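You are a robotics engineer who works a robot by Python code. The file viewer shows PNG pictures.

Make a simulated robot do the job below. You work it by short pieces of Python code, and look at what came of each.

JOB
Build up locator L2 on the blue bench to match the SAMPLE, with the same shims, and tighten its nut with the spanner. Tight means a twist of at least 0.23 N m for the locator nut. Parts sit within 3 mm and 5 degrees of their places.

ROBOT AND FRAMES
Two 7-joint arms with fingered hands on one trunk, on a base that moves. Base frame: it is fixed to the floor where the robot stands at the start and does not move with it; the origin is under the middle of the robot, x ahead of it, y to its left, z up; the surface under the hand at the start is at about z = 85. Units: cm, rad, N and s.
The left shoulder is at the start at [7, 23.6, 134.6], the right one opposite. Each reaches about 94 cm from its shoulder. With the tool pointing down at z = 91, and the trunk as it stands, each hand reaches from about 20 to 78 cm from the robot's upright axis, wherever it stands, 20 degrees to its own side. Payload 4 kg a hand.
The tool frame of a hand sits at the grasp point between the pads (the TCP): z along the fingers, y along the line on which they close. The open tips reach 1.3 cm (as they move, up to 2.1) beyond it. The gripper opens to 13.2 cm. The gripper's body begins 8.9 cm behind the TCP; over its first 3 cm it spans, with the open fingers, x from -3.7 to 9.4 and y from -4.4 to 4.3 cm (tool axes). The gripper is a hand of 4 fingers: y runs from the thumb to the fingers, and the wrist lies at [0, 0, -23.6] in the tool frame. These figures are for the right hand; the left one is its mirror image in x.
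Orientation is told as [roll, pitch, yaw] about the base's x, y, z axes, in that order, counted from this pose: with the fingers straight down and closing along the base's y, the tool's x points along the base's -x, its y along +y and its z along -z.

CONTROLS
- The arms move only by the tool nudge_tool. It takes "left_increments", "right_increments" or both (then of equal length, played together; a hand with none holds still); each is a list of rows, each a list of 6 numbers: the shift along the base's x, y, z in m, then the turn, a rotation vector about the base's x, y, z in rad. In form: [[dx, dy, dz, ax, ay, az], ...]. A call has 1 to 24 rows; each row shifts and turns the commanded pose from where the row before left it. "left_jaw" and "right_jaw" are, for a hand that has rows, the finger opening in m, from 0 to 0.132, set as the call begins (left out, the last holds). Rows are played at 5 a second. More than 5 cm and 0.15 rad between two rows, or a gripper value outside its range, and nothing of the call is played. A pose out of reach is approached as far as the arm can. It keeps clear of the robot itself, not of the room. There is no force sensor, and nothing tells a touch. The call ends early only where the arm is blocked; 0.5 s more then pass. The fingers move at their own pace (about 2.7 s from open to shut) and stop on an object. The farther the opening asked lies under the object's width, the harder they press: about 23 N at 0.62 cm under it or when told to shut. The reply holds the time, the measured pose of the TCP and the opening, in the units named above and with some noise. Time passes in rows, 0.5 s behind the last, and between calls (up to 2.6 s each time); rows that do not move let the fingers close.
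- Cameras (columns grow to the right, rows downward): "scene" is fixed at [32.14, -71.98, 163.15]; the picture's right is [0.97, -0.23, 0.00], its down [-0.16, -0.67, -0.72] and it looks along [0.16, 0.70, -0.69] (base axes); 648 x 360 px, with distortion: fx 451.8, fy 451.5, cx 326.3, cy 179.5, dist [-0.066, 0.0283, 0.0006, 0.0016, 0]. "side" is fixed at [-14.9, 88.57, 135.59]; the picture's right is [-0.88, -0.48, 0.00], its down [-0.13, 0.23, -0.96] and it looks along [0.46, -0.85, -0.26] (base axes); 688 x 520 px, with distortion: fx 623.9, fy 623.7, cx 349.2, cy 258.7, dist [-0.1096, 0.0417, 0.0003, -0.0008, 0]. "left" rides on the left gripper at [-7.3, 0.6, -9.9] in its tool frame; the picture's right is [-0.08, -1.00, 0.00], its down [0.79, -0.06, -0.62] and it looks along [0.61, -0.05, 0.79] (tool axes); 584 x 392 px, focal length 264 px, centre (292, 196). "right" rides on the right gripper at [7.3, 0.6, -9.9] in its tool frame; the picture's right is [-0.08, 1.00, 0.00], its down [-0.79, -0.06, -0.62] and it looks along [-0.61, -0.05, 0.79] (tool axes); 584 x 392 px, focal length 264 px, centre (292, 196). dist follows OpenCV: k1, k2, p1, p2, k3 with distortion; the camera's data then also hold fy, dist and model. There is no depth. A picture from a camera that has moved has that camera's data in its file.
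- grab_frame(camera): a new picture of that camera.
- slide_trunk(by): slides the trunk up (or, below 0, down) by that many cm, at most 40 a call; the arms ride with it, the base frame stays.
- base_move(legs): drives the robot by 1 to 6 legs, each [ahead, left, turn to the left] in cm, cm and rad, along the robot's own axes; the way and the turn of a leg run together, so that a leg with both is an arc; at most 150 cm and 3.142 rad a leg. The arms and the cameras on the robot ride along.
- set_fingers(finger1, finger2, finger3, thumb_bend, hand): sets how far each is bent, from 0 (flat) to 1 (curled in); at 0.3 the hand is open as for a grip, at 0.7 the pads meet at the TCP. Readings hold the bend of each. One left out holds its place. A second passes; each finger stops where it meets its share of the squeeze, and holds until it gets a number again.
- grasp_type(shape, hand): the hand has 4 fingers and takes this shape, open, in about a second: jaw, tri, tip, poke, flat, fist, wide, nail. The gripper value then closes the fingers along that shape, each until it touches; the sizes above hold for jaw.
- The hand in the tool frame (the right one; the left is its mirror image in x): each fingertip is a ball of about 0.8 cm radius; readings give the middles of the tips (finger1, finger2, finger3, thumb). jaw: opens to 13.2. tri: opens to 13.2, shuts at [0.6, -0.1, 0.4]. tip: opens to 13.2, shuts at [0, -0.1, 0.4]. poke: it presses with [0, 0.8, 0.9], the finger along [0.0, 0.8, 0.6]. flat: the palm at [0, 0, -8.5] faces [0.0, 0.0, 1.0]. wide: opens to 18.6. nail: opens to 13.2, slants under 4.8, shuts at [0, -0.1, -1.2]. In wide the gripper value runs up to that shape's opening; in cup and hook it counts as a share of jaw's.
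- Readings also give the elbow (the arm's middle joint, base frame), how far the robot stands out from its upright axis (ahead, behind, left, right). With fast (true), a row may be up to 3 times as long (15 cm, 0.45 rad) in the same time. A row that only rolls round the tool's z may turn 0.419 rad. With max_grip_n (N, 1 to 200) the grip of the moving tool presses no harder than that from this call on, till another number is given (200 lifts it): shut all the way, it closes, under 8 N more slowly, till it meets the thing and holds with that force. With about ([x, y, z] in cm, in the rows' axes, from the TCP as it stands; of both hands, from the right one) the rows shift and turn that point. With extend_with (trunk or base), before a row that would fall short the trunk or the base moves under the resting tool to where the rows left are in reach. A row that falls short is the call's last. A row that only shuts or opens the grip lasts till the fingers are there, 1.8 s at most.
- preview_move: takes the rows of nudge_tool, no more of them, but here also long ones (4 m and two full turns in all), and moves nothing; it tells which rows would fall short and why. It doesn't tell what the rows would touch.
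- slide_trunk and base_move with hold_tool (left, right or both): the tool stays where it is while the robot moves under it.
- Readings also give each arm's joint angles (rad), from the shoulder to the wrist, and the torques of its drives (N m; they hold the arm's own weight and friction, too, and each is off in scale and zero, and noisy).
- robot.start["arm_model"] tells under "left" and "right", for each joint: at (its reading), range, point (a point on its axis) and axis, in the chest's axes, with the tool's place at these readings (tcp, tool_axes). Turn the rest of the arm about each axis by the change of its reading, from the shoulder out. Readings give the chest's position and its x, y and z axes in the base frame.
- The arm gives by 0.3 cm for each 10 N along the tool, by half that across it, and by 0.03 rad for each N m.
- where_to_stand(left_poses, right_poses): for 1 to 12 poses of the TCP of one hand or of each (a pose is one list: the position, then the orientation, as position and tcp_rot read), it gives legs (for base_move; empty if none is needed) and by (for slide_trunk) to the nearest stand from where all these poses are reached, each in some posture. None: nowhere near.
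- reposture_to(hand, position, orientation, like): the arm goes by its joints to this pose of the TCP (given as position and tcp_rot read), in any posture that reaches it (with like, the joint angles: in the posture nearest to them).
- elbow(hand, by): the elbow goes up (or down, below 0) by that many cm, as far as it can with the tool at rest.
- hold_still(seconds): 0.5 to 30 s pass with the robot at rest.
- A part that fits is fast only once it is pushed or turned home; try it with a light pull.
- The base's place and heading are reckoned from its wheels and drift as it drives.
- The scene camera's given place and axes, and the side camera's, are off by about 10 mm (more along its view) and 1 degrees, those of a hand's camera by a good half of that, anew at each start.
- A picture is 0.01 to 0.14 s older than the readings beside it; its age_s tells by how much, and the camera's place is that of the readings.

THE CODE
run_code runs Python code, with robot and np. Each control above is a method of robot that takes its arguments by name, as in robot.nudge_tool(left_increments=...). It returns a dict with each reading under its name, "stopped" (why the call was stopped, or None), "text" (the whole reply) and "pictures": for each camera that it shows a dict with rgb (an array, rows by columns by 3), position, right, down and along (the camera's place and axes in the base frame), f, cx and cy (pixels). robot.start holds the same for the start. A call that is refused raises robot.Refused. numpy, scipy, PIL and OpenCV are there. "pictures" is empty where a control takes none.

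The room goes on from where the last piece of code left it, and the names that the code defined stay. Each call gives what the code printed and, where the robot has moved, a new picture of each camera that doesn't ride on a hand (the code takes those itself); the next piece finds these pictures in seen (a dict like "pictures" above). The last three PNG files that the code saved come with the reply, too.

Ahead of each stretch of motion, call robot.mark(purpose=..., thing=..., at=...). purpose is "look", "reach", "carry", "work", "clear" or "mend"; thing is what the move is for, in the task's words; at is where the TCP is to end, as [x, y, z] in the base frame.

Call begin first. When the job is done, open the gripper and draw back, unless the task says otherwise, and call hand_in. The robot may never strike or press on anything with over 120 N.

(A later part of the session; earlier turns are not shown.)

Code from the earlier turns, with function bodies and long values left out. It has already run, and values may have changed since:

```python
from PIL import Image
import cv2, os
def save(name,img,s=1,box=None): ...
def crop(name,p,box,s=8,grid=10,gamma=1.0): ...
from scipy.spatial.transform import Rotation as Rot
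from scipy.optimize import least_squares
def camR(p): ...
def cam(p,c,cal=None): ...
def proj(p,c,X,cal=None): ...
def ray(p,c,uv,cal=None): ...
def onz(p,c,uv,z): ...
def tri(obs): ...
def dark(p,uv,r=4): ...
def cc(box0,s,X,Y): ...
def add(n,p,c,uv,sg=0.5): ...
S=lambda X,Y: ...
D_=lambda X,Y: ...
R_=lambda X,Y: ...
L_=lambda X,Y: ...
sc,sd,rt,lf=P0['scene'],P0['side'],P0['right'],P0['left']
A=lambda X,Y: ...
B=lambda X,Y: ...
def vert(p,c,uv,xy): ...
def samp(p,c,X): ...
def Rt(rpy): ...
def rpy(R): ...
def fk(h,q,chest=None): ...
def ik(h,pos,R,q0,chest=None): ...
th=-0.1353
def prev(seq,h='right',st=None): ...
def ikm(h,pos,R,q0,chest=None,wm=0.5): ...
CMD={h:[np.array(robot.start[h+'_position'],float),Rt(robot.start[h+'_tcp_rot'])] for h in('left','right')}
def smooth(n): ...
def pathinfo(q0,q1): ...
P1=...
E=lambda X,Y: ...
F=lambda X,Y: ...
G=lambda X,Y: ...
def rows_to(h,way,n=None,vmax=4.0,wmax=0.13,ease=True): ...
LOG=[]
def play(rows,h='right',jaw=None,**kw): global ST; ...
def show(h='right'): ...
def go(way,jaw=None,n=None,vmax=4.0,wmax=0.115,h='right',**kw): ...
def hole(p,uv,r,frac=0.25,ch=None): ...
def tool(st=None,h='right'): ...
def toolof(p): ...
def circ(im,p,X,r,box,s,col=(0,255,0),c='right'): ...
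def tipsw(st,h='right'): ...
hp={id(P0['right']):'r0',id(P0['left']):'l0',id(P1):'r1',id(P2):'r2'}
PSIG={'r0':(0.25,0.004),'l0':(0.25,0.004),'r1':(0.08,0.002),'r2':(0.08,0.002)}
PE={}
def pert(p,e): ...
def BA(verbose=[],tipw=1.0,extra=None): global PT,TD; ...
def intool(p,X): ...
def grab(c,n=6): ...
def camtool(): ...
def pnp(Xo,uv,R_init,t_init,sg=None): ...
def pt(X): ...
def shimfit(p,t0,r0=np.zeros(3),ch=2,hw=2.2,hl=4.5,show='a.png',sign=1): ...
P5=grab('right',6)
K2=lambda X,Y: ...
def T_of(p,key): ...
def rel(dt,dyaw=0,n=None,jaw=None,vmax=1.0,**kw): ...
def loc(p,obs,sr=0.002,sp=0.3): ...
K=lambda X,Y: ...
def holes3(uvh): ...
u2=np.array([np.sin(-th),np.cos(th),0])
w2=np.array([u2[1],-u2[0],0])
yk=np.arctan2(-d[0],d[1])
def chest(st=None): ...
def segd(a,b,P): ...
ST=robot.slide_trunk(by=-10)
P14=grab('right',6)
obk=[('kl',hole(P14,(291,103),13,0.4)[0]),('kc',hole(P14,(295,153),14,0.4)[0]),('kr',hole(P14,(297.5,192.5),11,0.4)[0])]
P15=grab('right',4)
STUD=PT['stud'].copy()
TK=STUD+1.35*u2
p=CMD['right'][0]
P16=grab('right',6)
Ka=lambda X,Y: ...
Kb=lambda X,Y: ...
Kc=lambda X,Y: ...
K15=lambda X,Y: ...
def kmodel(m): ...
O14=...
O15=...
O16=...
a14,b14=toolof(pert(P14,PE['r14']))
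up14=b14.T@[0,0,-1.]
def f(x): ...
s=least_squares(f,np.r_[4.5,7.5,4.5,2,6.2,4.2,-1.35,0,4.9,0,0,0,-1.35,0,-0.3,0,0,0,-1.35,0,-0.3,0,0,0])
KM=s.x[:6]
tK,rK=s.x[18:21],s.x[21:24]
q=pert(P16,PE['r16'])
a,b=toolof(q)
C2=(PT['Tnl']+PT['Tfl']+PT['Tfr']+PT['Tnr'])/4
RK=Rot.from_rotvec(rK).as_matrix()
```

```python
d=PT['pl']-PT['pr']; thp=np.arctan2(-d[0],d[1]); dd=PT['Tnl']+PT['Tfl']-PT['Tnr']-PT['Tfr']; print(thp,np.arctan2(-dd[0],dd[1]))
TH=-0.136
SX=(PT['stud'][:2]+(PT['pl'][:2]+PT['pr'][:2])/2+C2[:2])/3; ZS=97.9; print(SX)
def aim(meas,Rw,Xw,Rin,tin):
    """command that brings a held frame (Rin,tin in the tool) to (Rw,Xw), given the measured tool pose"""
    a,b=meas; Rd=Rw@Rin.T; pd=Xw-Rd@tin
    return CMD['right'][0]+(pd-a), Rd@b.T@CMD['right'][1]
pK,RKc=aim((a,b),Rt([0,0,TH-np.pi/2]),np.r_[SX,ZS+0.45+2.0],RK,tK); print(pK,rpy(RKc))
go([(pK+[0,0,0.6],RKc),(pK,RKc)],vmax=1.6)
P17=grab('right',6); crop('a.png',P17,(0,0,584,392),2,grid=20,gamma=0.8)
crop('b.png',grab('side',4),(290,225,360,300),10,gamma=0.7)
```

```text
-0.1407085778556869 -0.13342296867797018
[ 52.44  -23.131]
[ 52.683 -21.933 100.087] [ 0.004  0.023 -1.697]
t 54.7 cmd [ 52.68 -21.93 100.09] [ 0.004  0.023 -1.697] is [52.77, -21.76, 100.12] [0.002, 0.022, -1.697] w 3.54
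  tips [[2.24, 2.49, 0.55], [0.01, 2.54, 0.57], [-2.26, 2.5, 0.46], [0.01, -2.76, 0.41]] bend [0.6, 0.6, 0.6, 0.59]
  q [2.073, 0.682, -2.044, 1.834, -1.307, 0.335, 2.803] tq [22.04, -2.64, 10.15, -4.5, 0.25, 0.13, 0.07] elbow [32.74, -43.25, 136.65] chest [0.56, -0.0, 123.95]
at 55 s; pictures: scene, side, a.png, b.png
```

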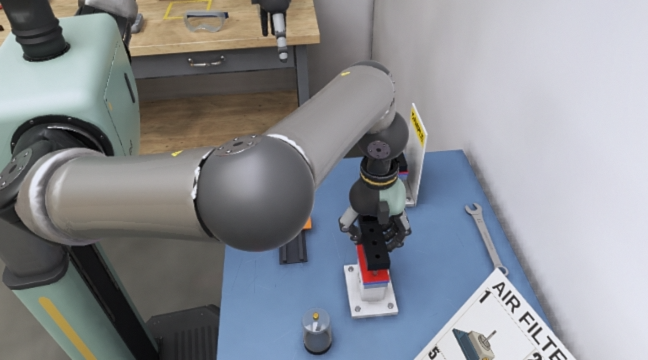

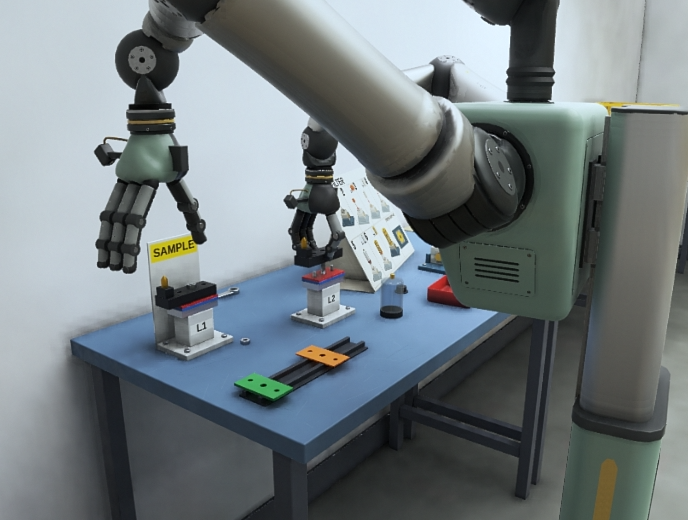

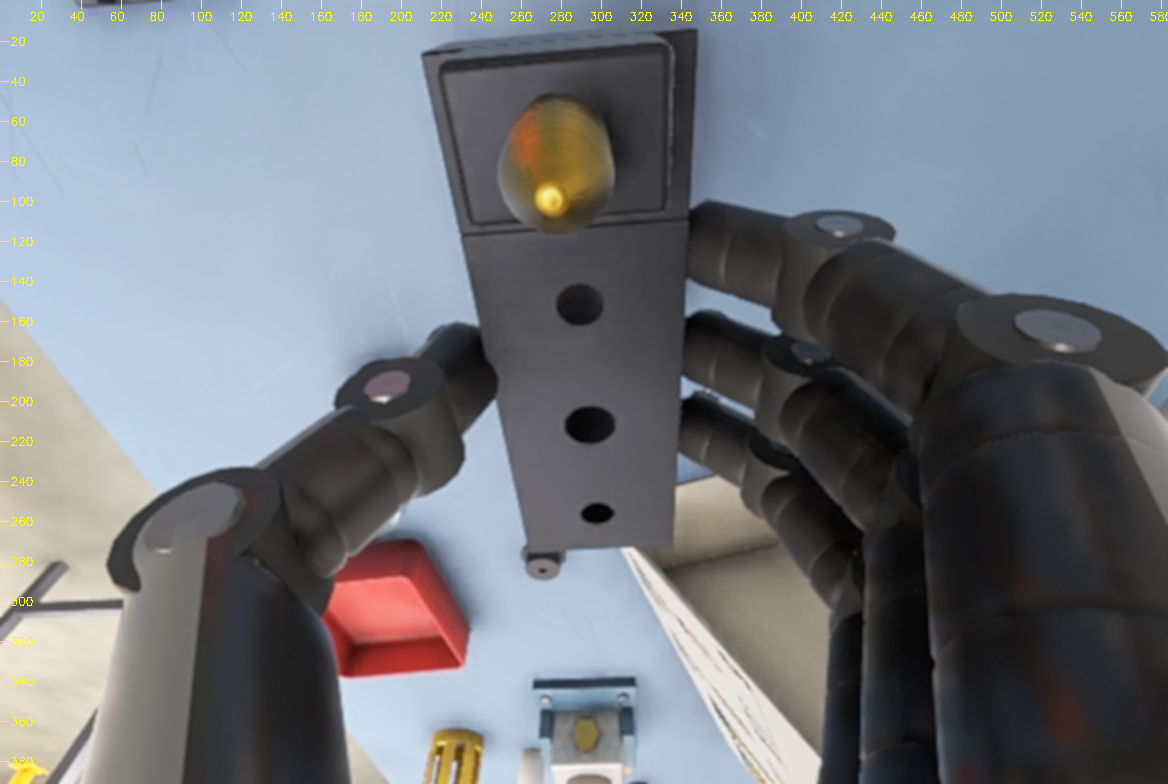

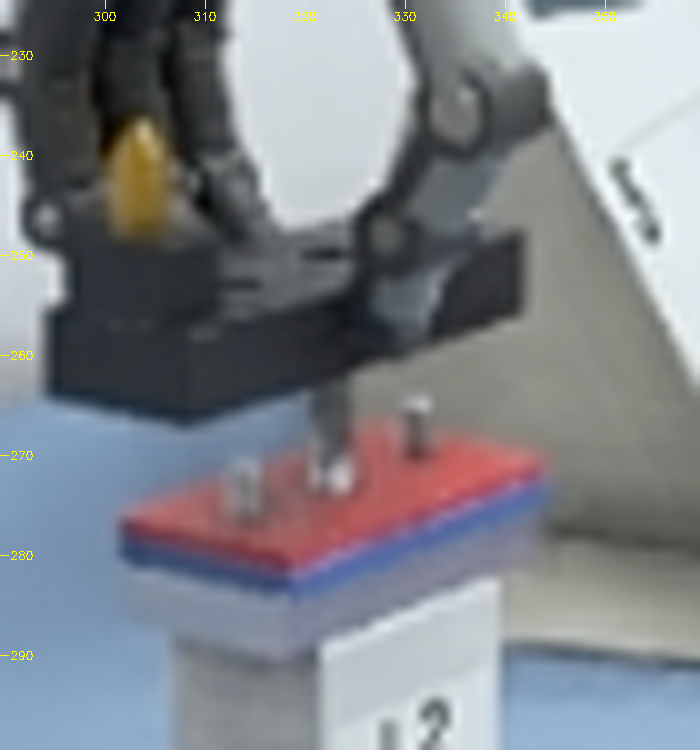

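```python
Sd=grab('side',16); Sc=grab('scene',16)
O17=dict(l=hole(P17,(289.5,152),17,0.4)[0],c=hole(P17,(294.5,212.5),18,0.4)[0],r=hole(P17,(298.5,257),13,0.4)[0]); print([O17[k]-O16[k] for k in O17])
a17,b17=toolof(P17); print('by readings',a17+PE['r16'][:3]+b17@tK, a17+PE['r16'][:3]+b17@(tK+RK@[0,0,2]), rpy(b17@RK))
def line(im,p,c,X,box,s,col=(0,255,0),closed=True):
    Q=proj(p,c,np.array(X)); cv2.polylines(im,[np.round((Q-np.array(box[:2])+0.5)*s*16).astype(np.int32)],closed,col,1,cv2.LINE_AA,4)
def ring(X,r,n=24): t=np.linspace(0,2*np.pi,n); return X+r*np.c_[np.cos(t),np.sin(t),0*t]
Rw=Rt([0,0,TH-np.pi/2]); Xw=np.r_[SX,ZS+2.45]; M=kmodel(KM)
for p,c,box,s,nm in [(Sd,'side',(288,230,350,292),14,'a.png'),(Sc,'scene',(345,215,405,295),12,'b.png')]:
    im=crop(nm,p,box,s,gamma=0.55)
    top=[Xw+Rw@np.array(M[k]) for k in('f0','f1','n1','n0')]
    line(im,p,c,top,box,s); line(im,p,c,np.array(top)-[0,0,2],box,s,(0,255,255))
    for k,r in zip('lcr',(.43,.55,.43)): line(im,p,c,ring(Xw+Rw@np.array(M[k]),r),box,s)
    line(im,p,c,[C2+[0,0,1]+i*2.4*w2+j*4.5*u2 for i,j in[(-1,-1),(1,-1),(1,1),(-1,1)]],box,s,(255,255,0))
    Image.fromarray(im).save(nm)
```

```text
[array([-0.165, -0.476]), array([-0.03, -0.58]), array([-0.098, -0.6  ])]
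by readings [ 52.597 -23.118 100.267] [ 52.594 -23.117  98.267] [-0.001  0.    -1.701]
at 55 s; pictures: a.png, b.png
```

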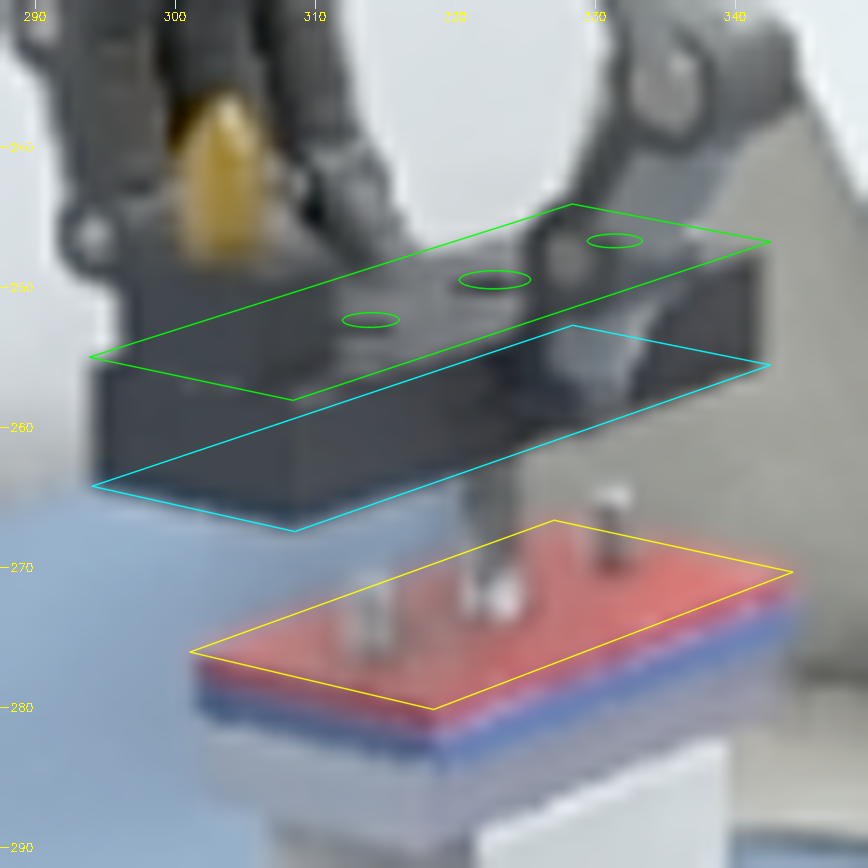

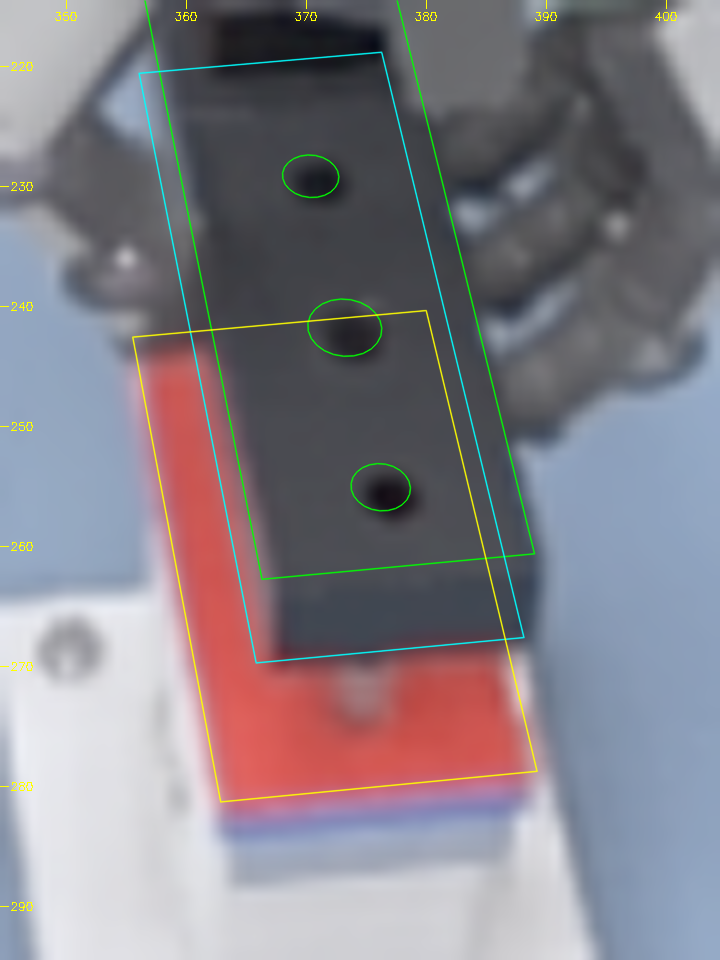

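```python
for k in 'lcr':
    X=Xw+Rw@np.array(M[k]); pr=proj(Sc,'scene',X); uv=dark(Sc,pr+[0.6,0.5],4); Y=onz(Sc,'scene',uv,Xw[2]-0.09); print(k,uv-pr,(Y-X)@w2,(Y-X)@u2)
p,R=CMD['right']; R2=Rot.from_rotvec([0,0,-0.005]).as_matrix()@R
dl=-0.13*w2+0.0*u2
go([(p+dl+[0,0,-0.1],R2),(p+dl+[0,0,-1.3],R2)],n=6)
P18=grab('right',4); 
print([hole(P18,O17[k],r,0.4)[0]-O17[k] for k,r in zip('lcr',(17,18,13))])
crop('a.png',P18,(200,0,400,300),3,gamma=0.6); crop('b.png',grab('side',6),(290,225,360,300),10,gamma=0.7)
```

```text
l [0.917 0.728] 0.1545286295494342 -0.1167018179000182
c [0.767 0.788] 0.12203258100790647 -0.12210005781345355
r [0.89  0.888] 0.13654797623528744 -0.14040280268947541
t 56.4 cmd [ 52.55 -21.92  98.79] [ 0.004  0.023 -1.702] is [52.59, -21.76, 98.71] [0.0, 0.023, -1.693] w 3.52
  tips [[2.24, 2.49, 0.55], [0.01, 2.54, 0.57], [-2.26, 2.5, 0.46], [0.01, -2.76, 0.41]] bend [0.6, 0.6, 0.6, 0.59]
  q [2.049, 0.689, -2.047, 1.843, -1.293, 0.309, 2.81] tq [21.85, -0.8, 9.39, -4.15, -0.24, -0.14, 0.09] elbow [33.2, -43.54, 135.91] chest [0.54, 0.05, 123.96]
[array([-0.155, -0.183]), array([-0.072, -0.244]), array([-0.014, -0.399])]
at 56 s; pictures: scene, side, a.png, b.png
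```

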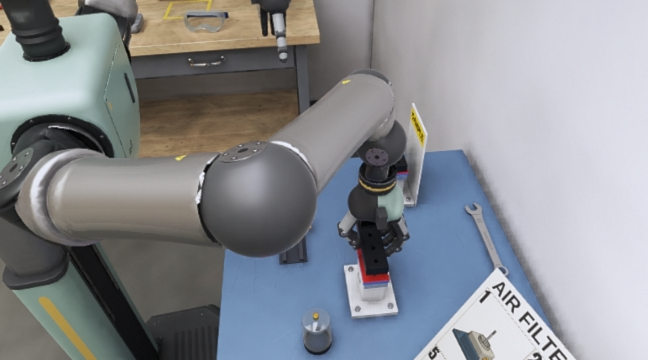

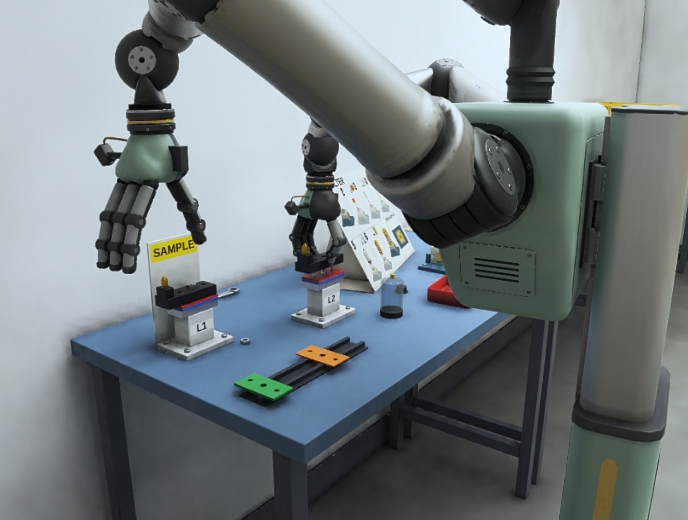

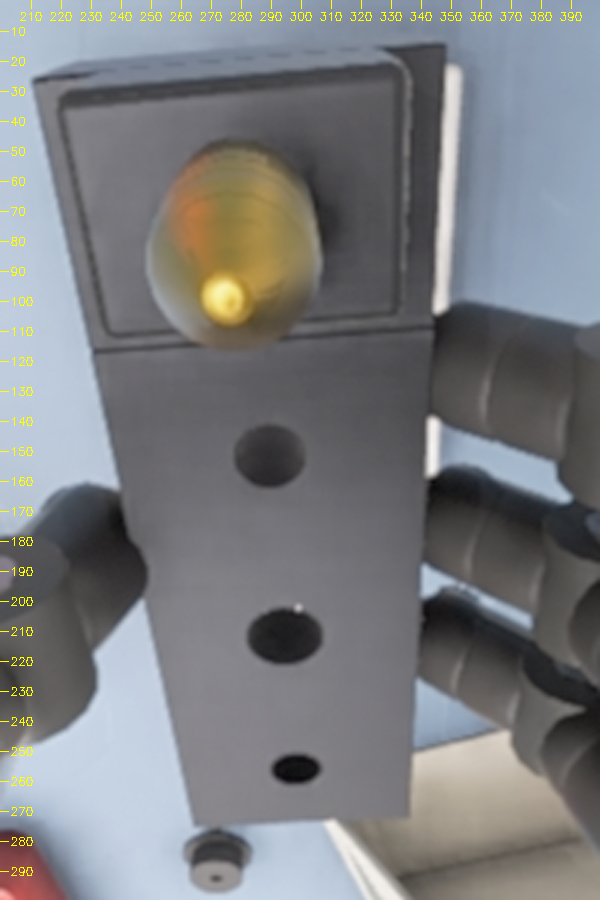

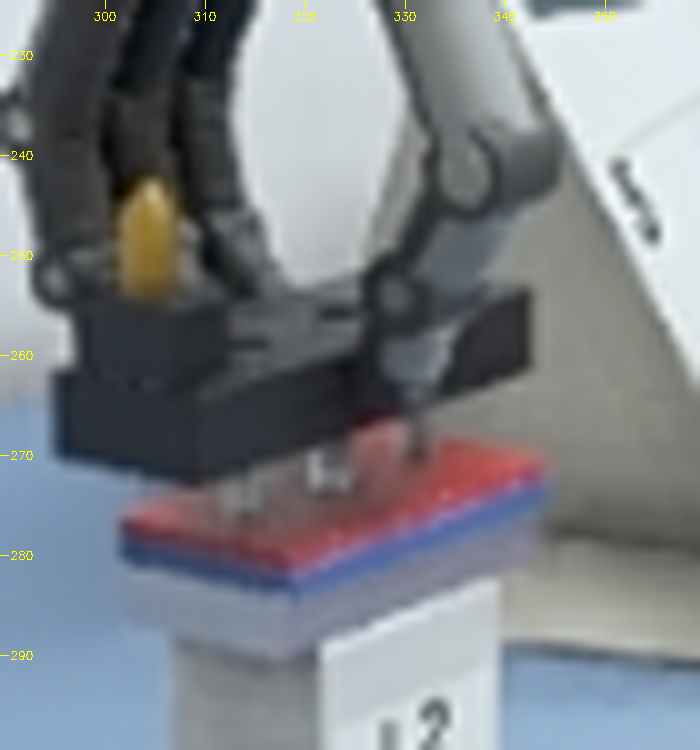

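```python
def jac(st):
    q=np.array(st['right_joint angles']); ch=chest(st); p,R,_=fk('right',q,ch); J=np.zeros((6,7))
    for i in range(7):
        d=np.zeros(7); d[i]=1e-4; p2,R2,_=fk('right',q+d,ch); J[:3,i]=(p2-p)/1e-2; J[3:,i]=Rot.from_matrix(R2@R.T).as_rotvec()/1e-4
    return J
def force(st,ref):
    """outer force on the TCP (N) from the change of the drives' torques"""
    J=jac(st); dt=np.array(st['right_joint torques'])-np.array(ref['right_joint torques']); W=1/np.array([.8,.8,.5,.5,.1,.1,.05])
    return np.linalg.lstsq(J[:3].T*W[:,None],-dt*W,rcond=None)[0]
F=force(LOG[-1],LOG[-2]); print('force',F)
p,R=CMD['right']; dl=np.r_[F[:2],0]*0.025; print(dl); R2=Rot.from_rotvec([0,0,-0.005]).as_matrix()@R
go([(p+dl+[0,0,-0.3],R2),(p+dl+[0,0,-1.9],R2)],n=7)
print('force',force(LOG[-1],LOG[-3]))
P19=grab('right',4)
print([hole(P19,O17[k],r,0.4)[0]-O17[k] for k,r in zip('lr',(17,13))])
crop('a.png',P19,(200,0,400,300),3,gamma=0.6); crop('b.png',grab('side',6),(290,225,360,300),10,gamma=0.7)
```

```text
force [-0.221  1.937  0.826]
[-0.006  0.048  0.   ]
t 58.2 cmd [ 52.55 -21.87  96.89] [ 0.004  0.023 -1.707] is [52.66, -21.81, 97.05] [0.002, 0.023, -1.705] w 3.53
  tips [[2.24, 2.49, 0.55], [0.01, 2.54, 0.57], [-2.26, 2.5, 0.46], [0.01, -2.76, 0.41]] bend [0.6, 0.6, 0.6, 0.59]
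  q [2.014, 0.682, -2.065, 1.841, -1.26, 0.276, 2.824] tq [20.83, -1.66, 9.36, -2.98, 0.05, 0.71, 0.04] elbow [33.47, -43.44, 135.11] chest [0.57, -0.04, 124.07]
force [ 2.551 -0.487  1.692]
[array([-0.49,  0.78]), array([0.329, 0.375])]
at 58 s; pictures: scene, side, a.png, b.png
```

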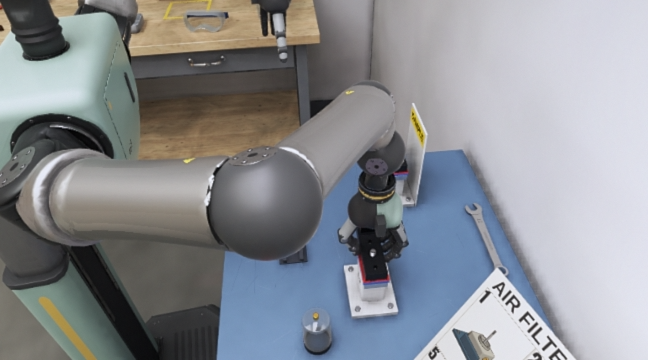

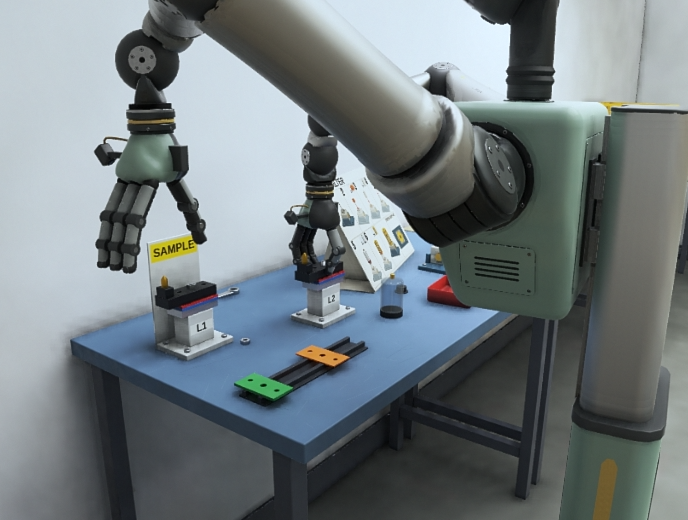

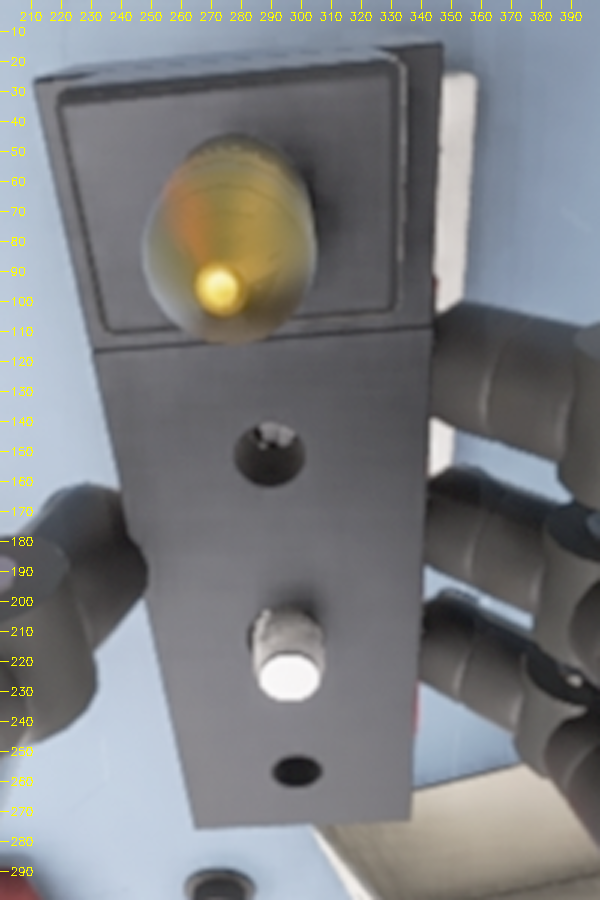

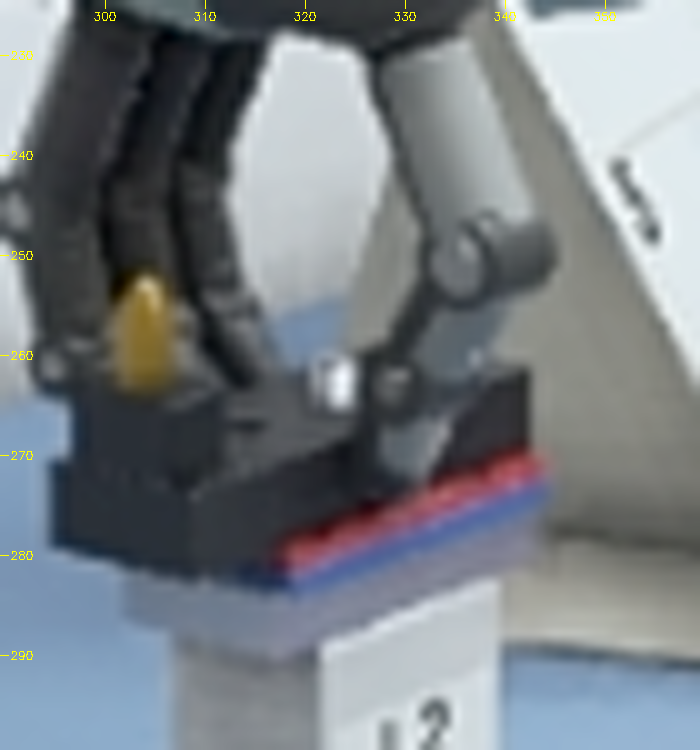

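```python
robot.mark(purpose='clear',thing='locator block',at=(CMD['right'][0]+[0,0,5]).tolist())
play([[0]*6],jaw=6.0)
P20=grab('right',6); crop('a.png',P20,(200,0,400,300),3,gamma=0.6)
q=pert(P5,PE['r5'])
V=np.array([onz(q,'right',cc((490,70),8,*v),PT['nut'][2]) for v in [(385,137),(428,195),(373,283),(272,320),(224,268),(276,184)]]); cN=V.mean(0); print(cN,PT['nut'])
ang=np.arctan2((V-cN)[:,1],(V-cN)[:,0]); print(np.degrees(ang),np.linalg.norm(V-cN,axis=1)); aN=np.angle(np.exp(6j*ang).mean())/6; print('corner angle',aN)
print('pinch yaws',[round(aN+k*np.pi/3,3) for k in range(-2,4)])
for n in ['Cnr','Cnl','Stip','cardl','cardr']: print(n,PT[n])
print(tri([(sd,'side',A(351,332)),(sc,'scene',B(378,453))]),tri([(sd,'side',A(571,262)),(sc,'scene',B(428,601))]))
```

```text
t 60.0 cmd [ 52.55 -21.87  96.89] [ 0.004  0.023 -1.707] is [52.45, -21.71, 96.81] [0.002, 0.023, -1.704] w 5.95
  tips [[2.28, 3.86, 0.46], [-0.02, 3.75, 0.61], [-2.32, 3.86, 0.46], [-0.02, -3.95, 0.32]] bend [0.52, 0.52, 0.52, 0.52]
  q [2.011, 0.682, -2.065, 1.841, -1.26, 0.274, 2.824] tq [19.1, -1.38, 7.66, -3.48, 0.16, 0.0, 0.06] elbow [33.32, -43.42, 135.08] chest [0.44, 0.12, 124.19]
[58.372 -2.565 85.853] [58.339 -2.554 85.853]
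[ 163.826  102.221   44.215  -15.635  -78.837 -134.172] [1.03  0.993 1.027 0.998 1.01  0.995]
corner angle -0.28614784407924465
pinch yaws [np.float64(-2.381), np.float64(-1.333), np.float64(-0.286), np.float64(0.761), np.float64(1.808), np.float64(2.855)]
Cnr [60.863 -2.152 86.156]
Cnl [62.376  9.781 86.165]
Stip [ 66.977   9.398 101.068]
cardl [ 71.583   8.538 106.527]
cardr [ 70.037  -3.214 106.522]
[66.599  6.308 97.085] [65.796  0.329 97.081]
at 60 s; pictures: scene, side, a.png
```

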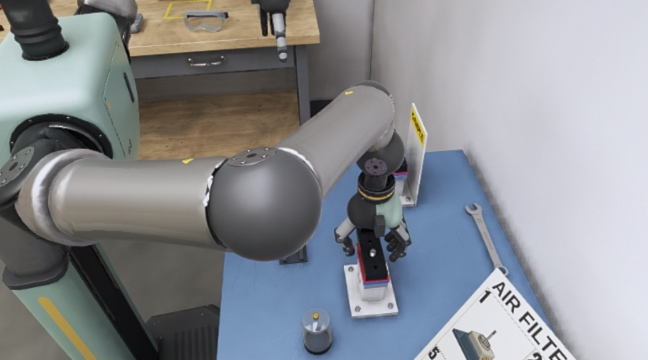

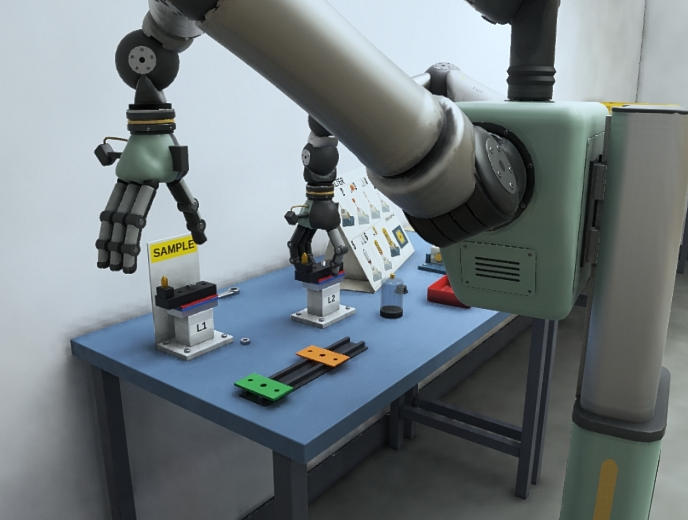

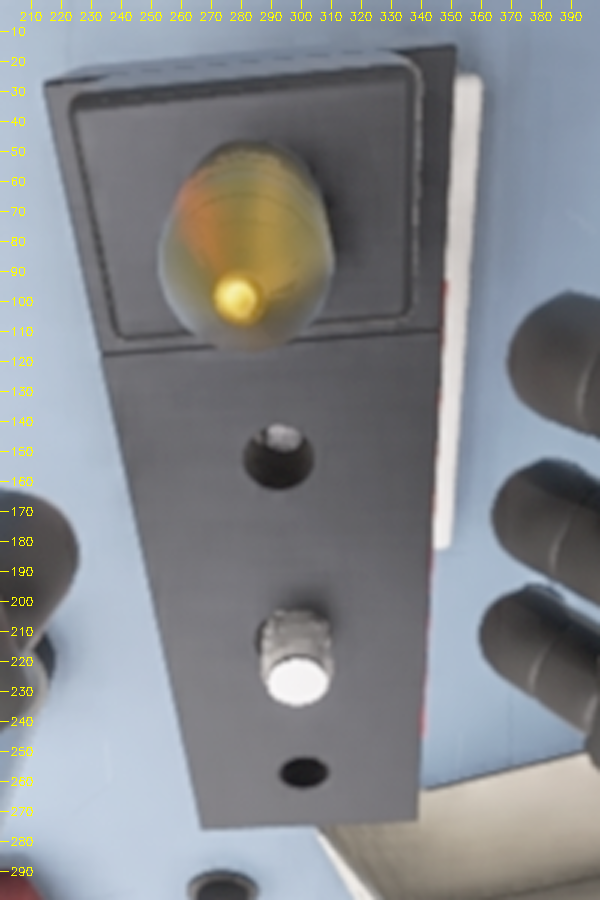

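```python
a0,b0=tool(robot.start); Kx=lambda X,Y:cc((240,0),6,X,Y); Ky=lambda X,Y:cc((160,0),5,X,Y); al,bl=tool(robot.start,'left')
def f(x):
    xo,h,zt,zb=x
    r=[proj(sc,'scene',a0+b0@np.array(X))-uv for X,uv in [([xo,h,zt],Kx(822,503)),([xo,-h,zt],Kx(838,535)),([xo,-h,zb],Kx(832,668))]]
    r+=[proj(sd,'side',al+bl@(np.array(X)*[-1,1,1]))-uv for X,uv in [([xo,-h,zt],Ky(530,354)),([xo,-h,zb],Ky(530,457)),([xo,h,zb],Ky(505,459))]]
    return np.concatenate(r)
s=least_squares(f,[-5,1,-14,-10]); print(s.x,s.fun)
BOX=s.x
for yaw in (0.76,0.9,1.0,1.1):
    R=Rt([0,0,yaw]); P=np.r_[cN[:2],84.8]
    cs=[P+R@[BOX[0],k*BOX[1],BOX[3]] for k in(-1,1)]
    print(yaw,[c.round(1) for c in cs],'gap to shim edge',[round((np.array([66.2,3.32,0])-c)@w2-2.4,2) for c in cs],'sample corner in tool',(np.array([63.2,-0.8,94.5])-P)@R)
for yaw in (0.95,):
    print(prev([([52.5,-21.9,102],[0,0,-1.7]),([55,-10,102],[0,0,0]),([58.3,-2.55,92],[0,0,yaw]),([58.3,-2.55,84.8],[0,0,yaw])],st=ST))
```

```text
[ -5.667   0.61  -13.364 -10.355] [-1.512 -0.152 -0.898 -0.21  -1.354 -0.584  1.398  0.194  1.911  0.357  2.031  0.042]
0.76 [array([62.9,  0.9, 95.2]), array([62.1,  1.8, 95.2])] gap to shim edge [np.float64(0.54), np.float64(1.49)] sample corner in tool [-4.715 -2.046 -9.7  ]
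0.9 [array([62.4,  1.5, 95.2]), array([61.4,  2.3, 95.2])] gap to shim edge [np.float64(1.15), np.float64(2.2)] sample corner in tool [-4.384 -2.684 -9.7  ]
1.0 [array([61.9,  1.9, 95.2]), array([60.9,  2.5, 95.2])] gap to shim edge [np.float64(1.62), np.float64(2.72)] sample corner in tool [-4.094 -3.108 -9.7  ]
1.1 [array([61.5,  2.2, 95.2]), array([60.4,  2.8, 95.2])] gap to shim edge [np.float64(2.12), np.float64(3.27)] sample corner in tool [-3.763 -3.502 -9.7  ]
every row is in reach
right fingertips at the last pose, as now bent (base frame): [[54.0, -2.3, 84.3], [55.4, -0.4, 84.3], [56.7, 1.5, 84.3], [61.6, -4.9, 84.5]]
at 60 s; pictures: scene, side
```

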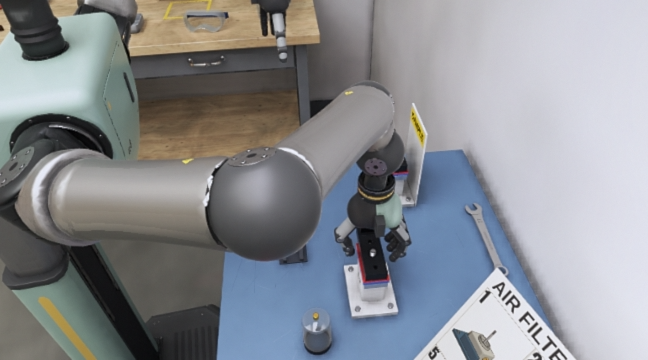

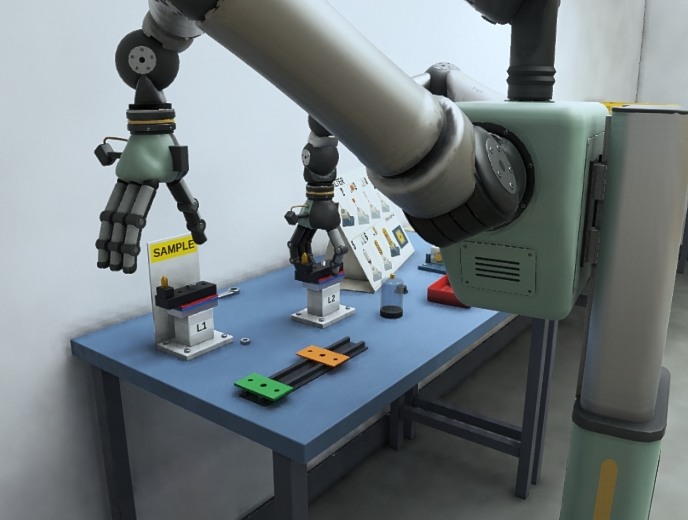

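```python
robot.mark(purpose='reach',thing='locator nut',at=[58.35,-2.55,85.0])
ST=robot.grasp_type(shape='nail',hand='right'); show()
p,R=CMD['right']
YN=0.84
go([(p+[0,0,6.5],Rt([0,0,-1.66])),([53.5,-16,105],-0.9),([55.5,-7.5,102],0.45),([57.3,-3.5,96],YN),([58.2,-2.65,91],YN)],jaw=2.8,wmax=0.118)
P21=grab('right',6); crop('a.png',P21,(0,0,584,392),2,grid=20,gamma=0.7)
crop('b.png',grab('side',6),(170,200,330,365),6,gamma=0.7); crop('c.png',grab('scene',6),(310,120,430,240),8,gamma=0.7)
```

```text
t 60.9 cmd [ 52.55 -21.87  96.89] [ 0.004  0.023 -1.707] is [52.46, -21.71, 96.82] [0.002, 0.023, -1.704] w 13.12
  tips [[2.27, 10.01, -0.99], [0.02, 7.37, 0.51], [-2.39, 9.95, -0.86], [-0.02, -7.27, 0.55]] bend [0.04, 0.3, 0.05, 0.31]
  q [2.011, 0.682, -2.065, 1.841, -1.26, 0.274, 2.824] tq [19.12, -1.7, 8.02, -3.05, 0.2, -0.08, 0.03] elbow [33.32, -43.42, 135.08] chest [0.45, 0.12, 124.19]
t 68.5 cmd [58.2  -2.65 91.  ] [0.   0.   0.84] is [58.32, -2.56, 91.05] [-0.002, 0.006, 0.841] w 2.83
  tips [[2.36, 10.31, -1.23], [-0.05, 2.22, -1.17], [-2.27, 10.14, -1.2], [0.01, -2.41, -1.24]] bend [0.01, 0.66, 0.02, 0.5]
  q [1.925, 0.045, -2.239, 1.395, -0.983, 0.454, 0.524] tq [21.92, 2.2, 5.85, -4.78, 0.1, 0.02, 0.07] elbow [40.15, -22.34, 134.54] chest [0.54, 0.08, 124.29]
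at 69 s; pictures: scene, side, a.png, b.png, c.png
```

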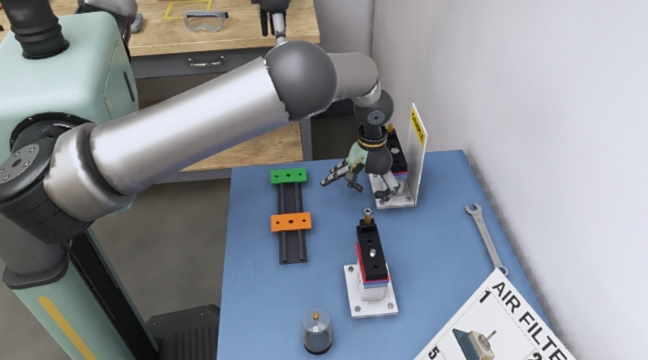

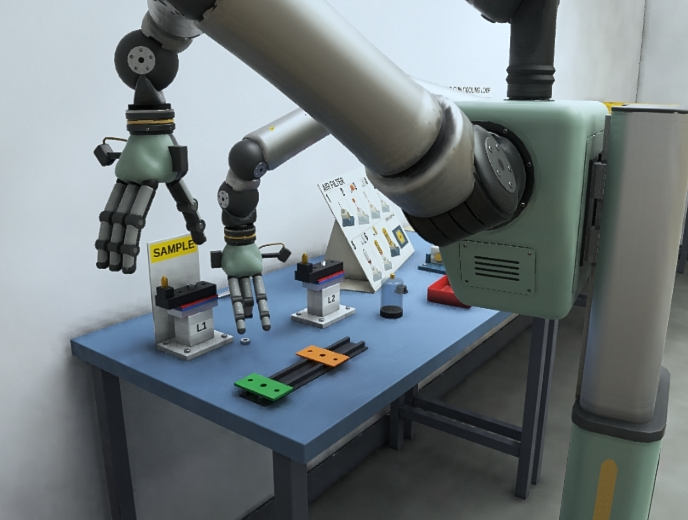

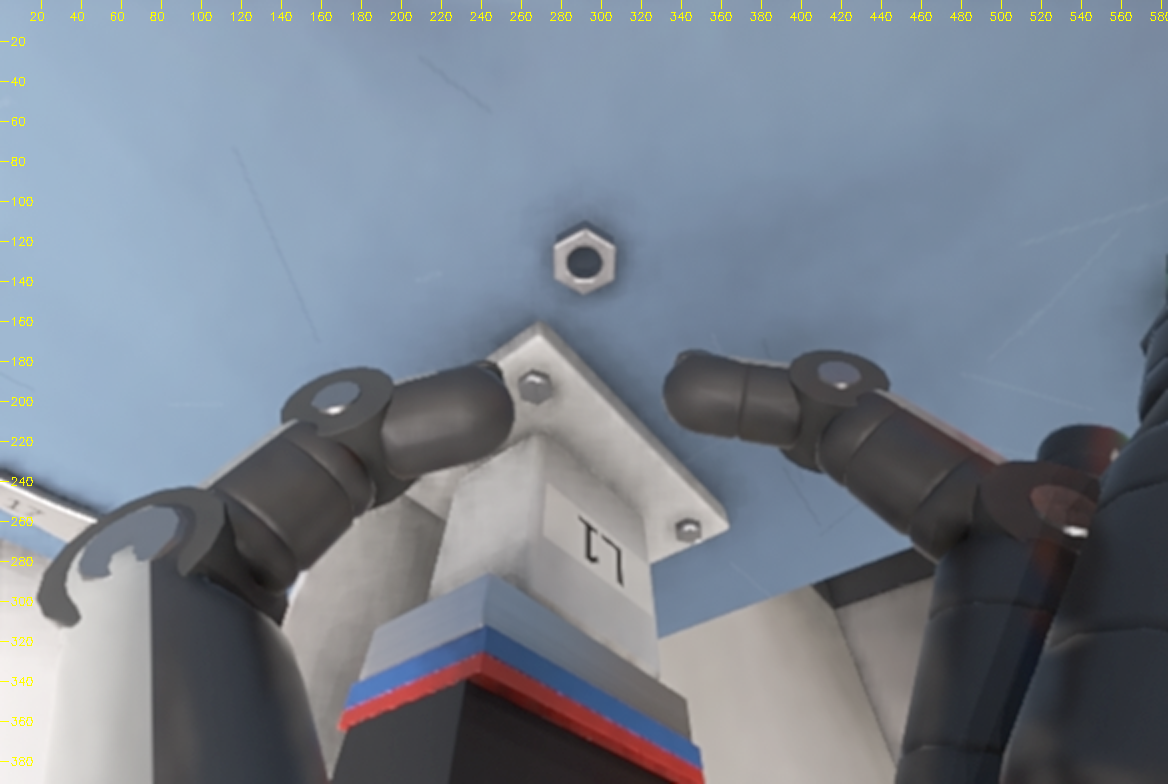

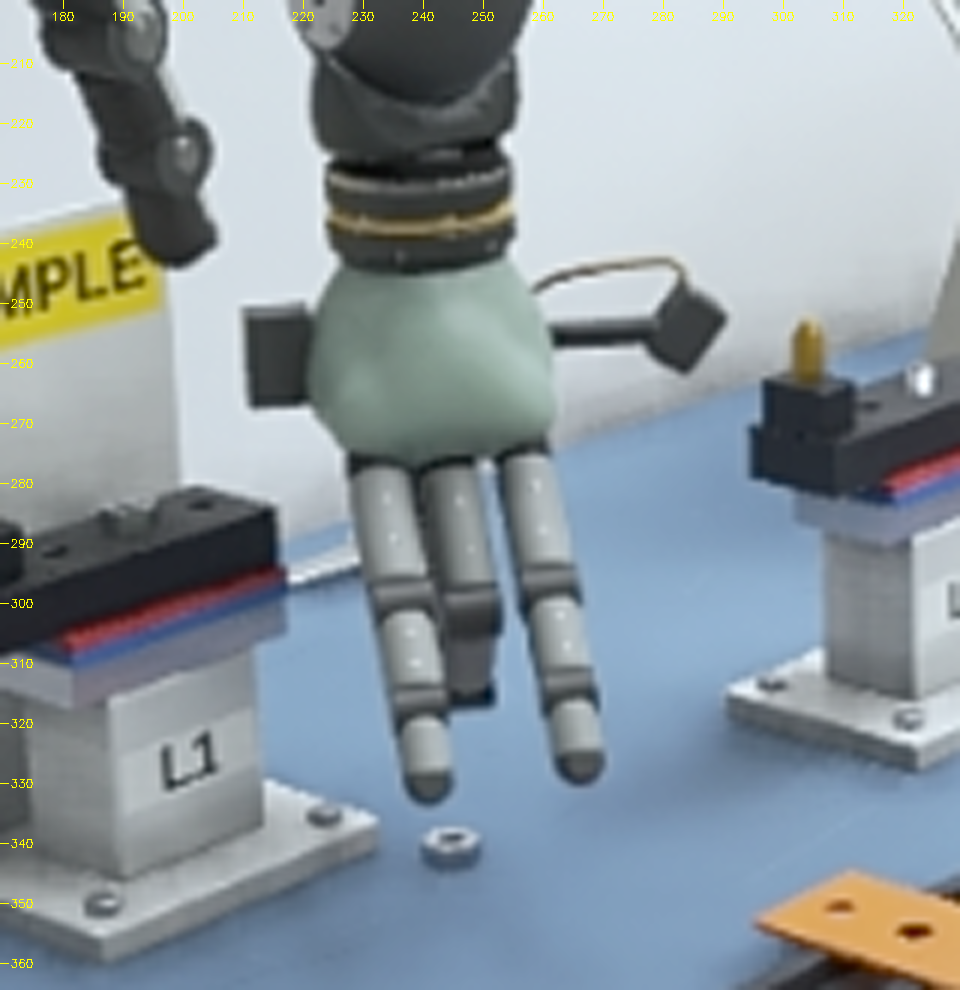

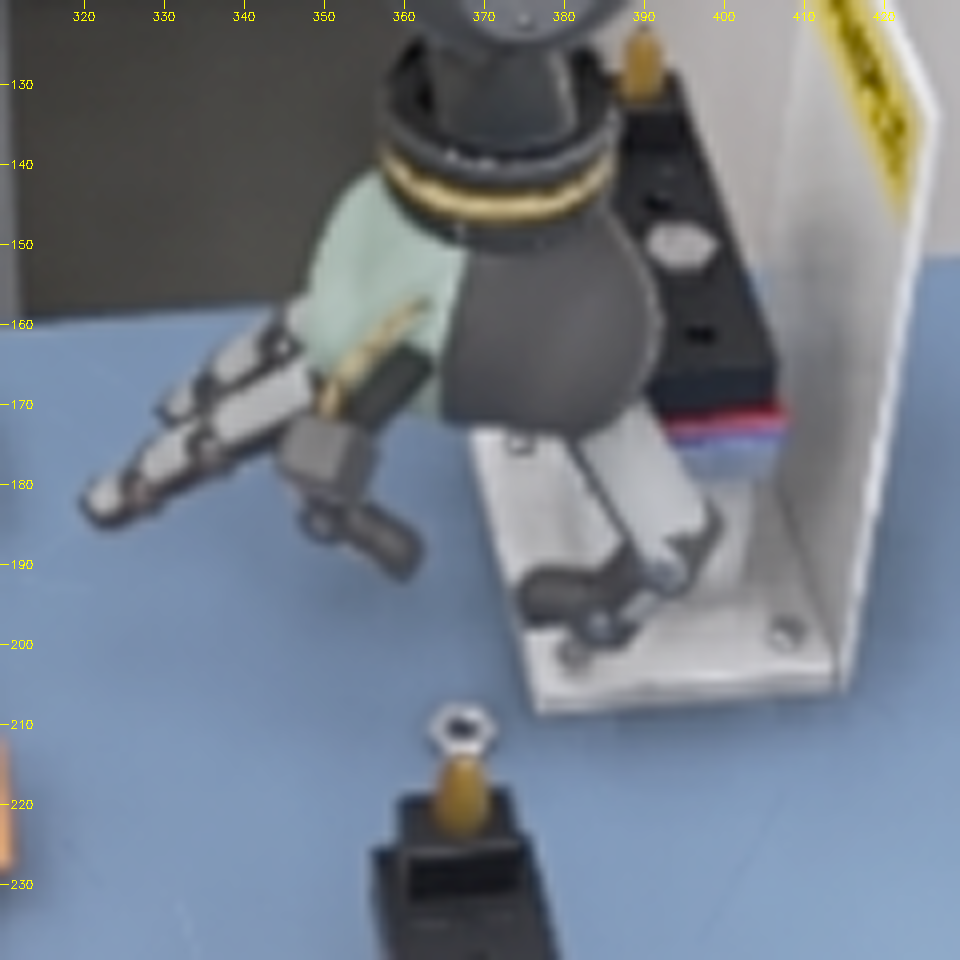

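```python
box=(215,100,395,240); im=crop('a.png',P21,box,7,gamma=0.55)
o,Rc=camtool()
def rayt(uv): d=Rc@np.r_[(np.array(uv,float)-[291.5,195.5])/263.9,1]; return d
def tx(uv,x): d=rayt(uv); return o+d*(x-o[0])/d[0]
def tz(uv,z): d=rayt(uv); return o+d*(z-o[2])/d[2]
def circt(im,X,r,box,s,col=(0,255,0)):
    d=np.array(X)-o; d/=np.linalg.norm(d); a=np.cross(d,[0.1,1,0.3]); a/=np.linalg.norm(a); b=np.cross(d,a); t=np.linspace(0,2*np.pi,50)
    Q=pt(np.array(X)+r*(np.outer(np.cos(t),a)+np.outer(np.sin(t),b))); cv2.polylines(im,[np.round((Q-np.array(box[:2])+0.5)*s*16).astype(np.int32)],True,col,1,cv2.LINE_AA,4)
circt(im,ST['right_fingertips'][1],0.8,box,7); circt(im,ST['right_fingertips'][3],0.9,box,7); Image.fromarray(im).save('a.png')
for n,uv,x in [('thumb DIP',(168,197),1.15),('thumb PIP',(65,266),1.2),('finger DIP',(419,186),1.0),('finger PIP',(530,257),1.05),('thumb knuckle outer',(19,298),1.1),('thumb DIP outer',(140,207),1.1)]: print(n,tx(uv,x))
print('jaw 6.28:',[tx(uv,x) for uv,x in [((163,194),1.15),((65,266),1.2)]])
print('jaw 3.6:',[tx(uv,x) for uv,x in [((193,192),1.15),((95,257),1.2),((52,285),1.1)]])
```

```text
thumb DIP [ 1.15  -4.246 -2.051]
thumb PIP [ 1.2   -5.903 -4.827]
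finger DIP [ 1.     4.122 -2.086]
finger PIP [ 1.05   5.513 -5.115]
thumb knuckle outer [ 1.1   -6.535 -5.635]
thumb DIP outer [ 1.1   -5.065 -2.442]
jaw 6.28: [array([ 1.15 , -4.495, -1.86 ]), array([ 1.2  , -5.903, -4.827])]
jaw 3.6: [array([ 1.15 , -3.44 , -1.851]), array([ 1.2  , -5.251, -4.576]), array([ 1.1  , -5.955, -5.314])]
at 69 s; pictures: a.png
```

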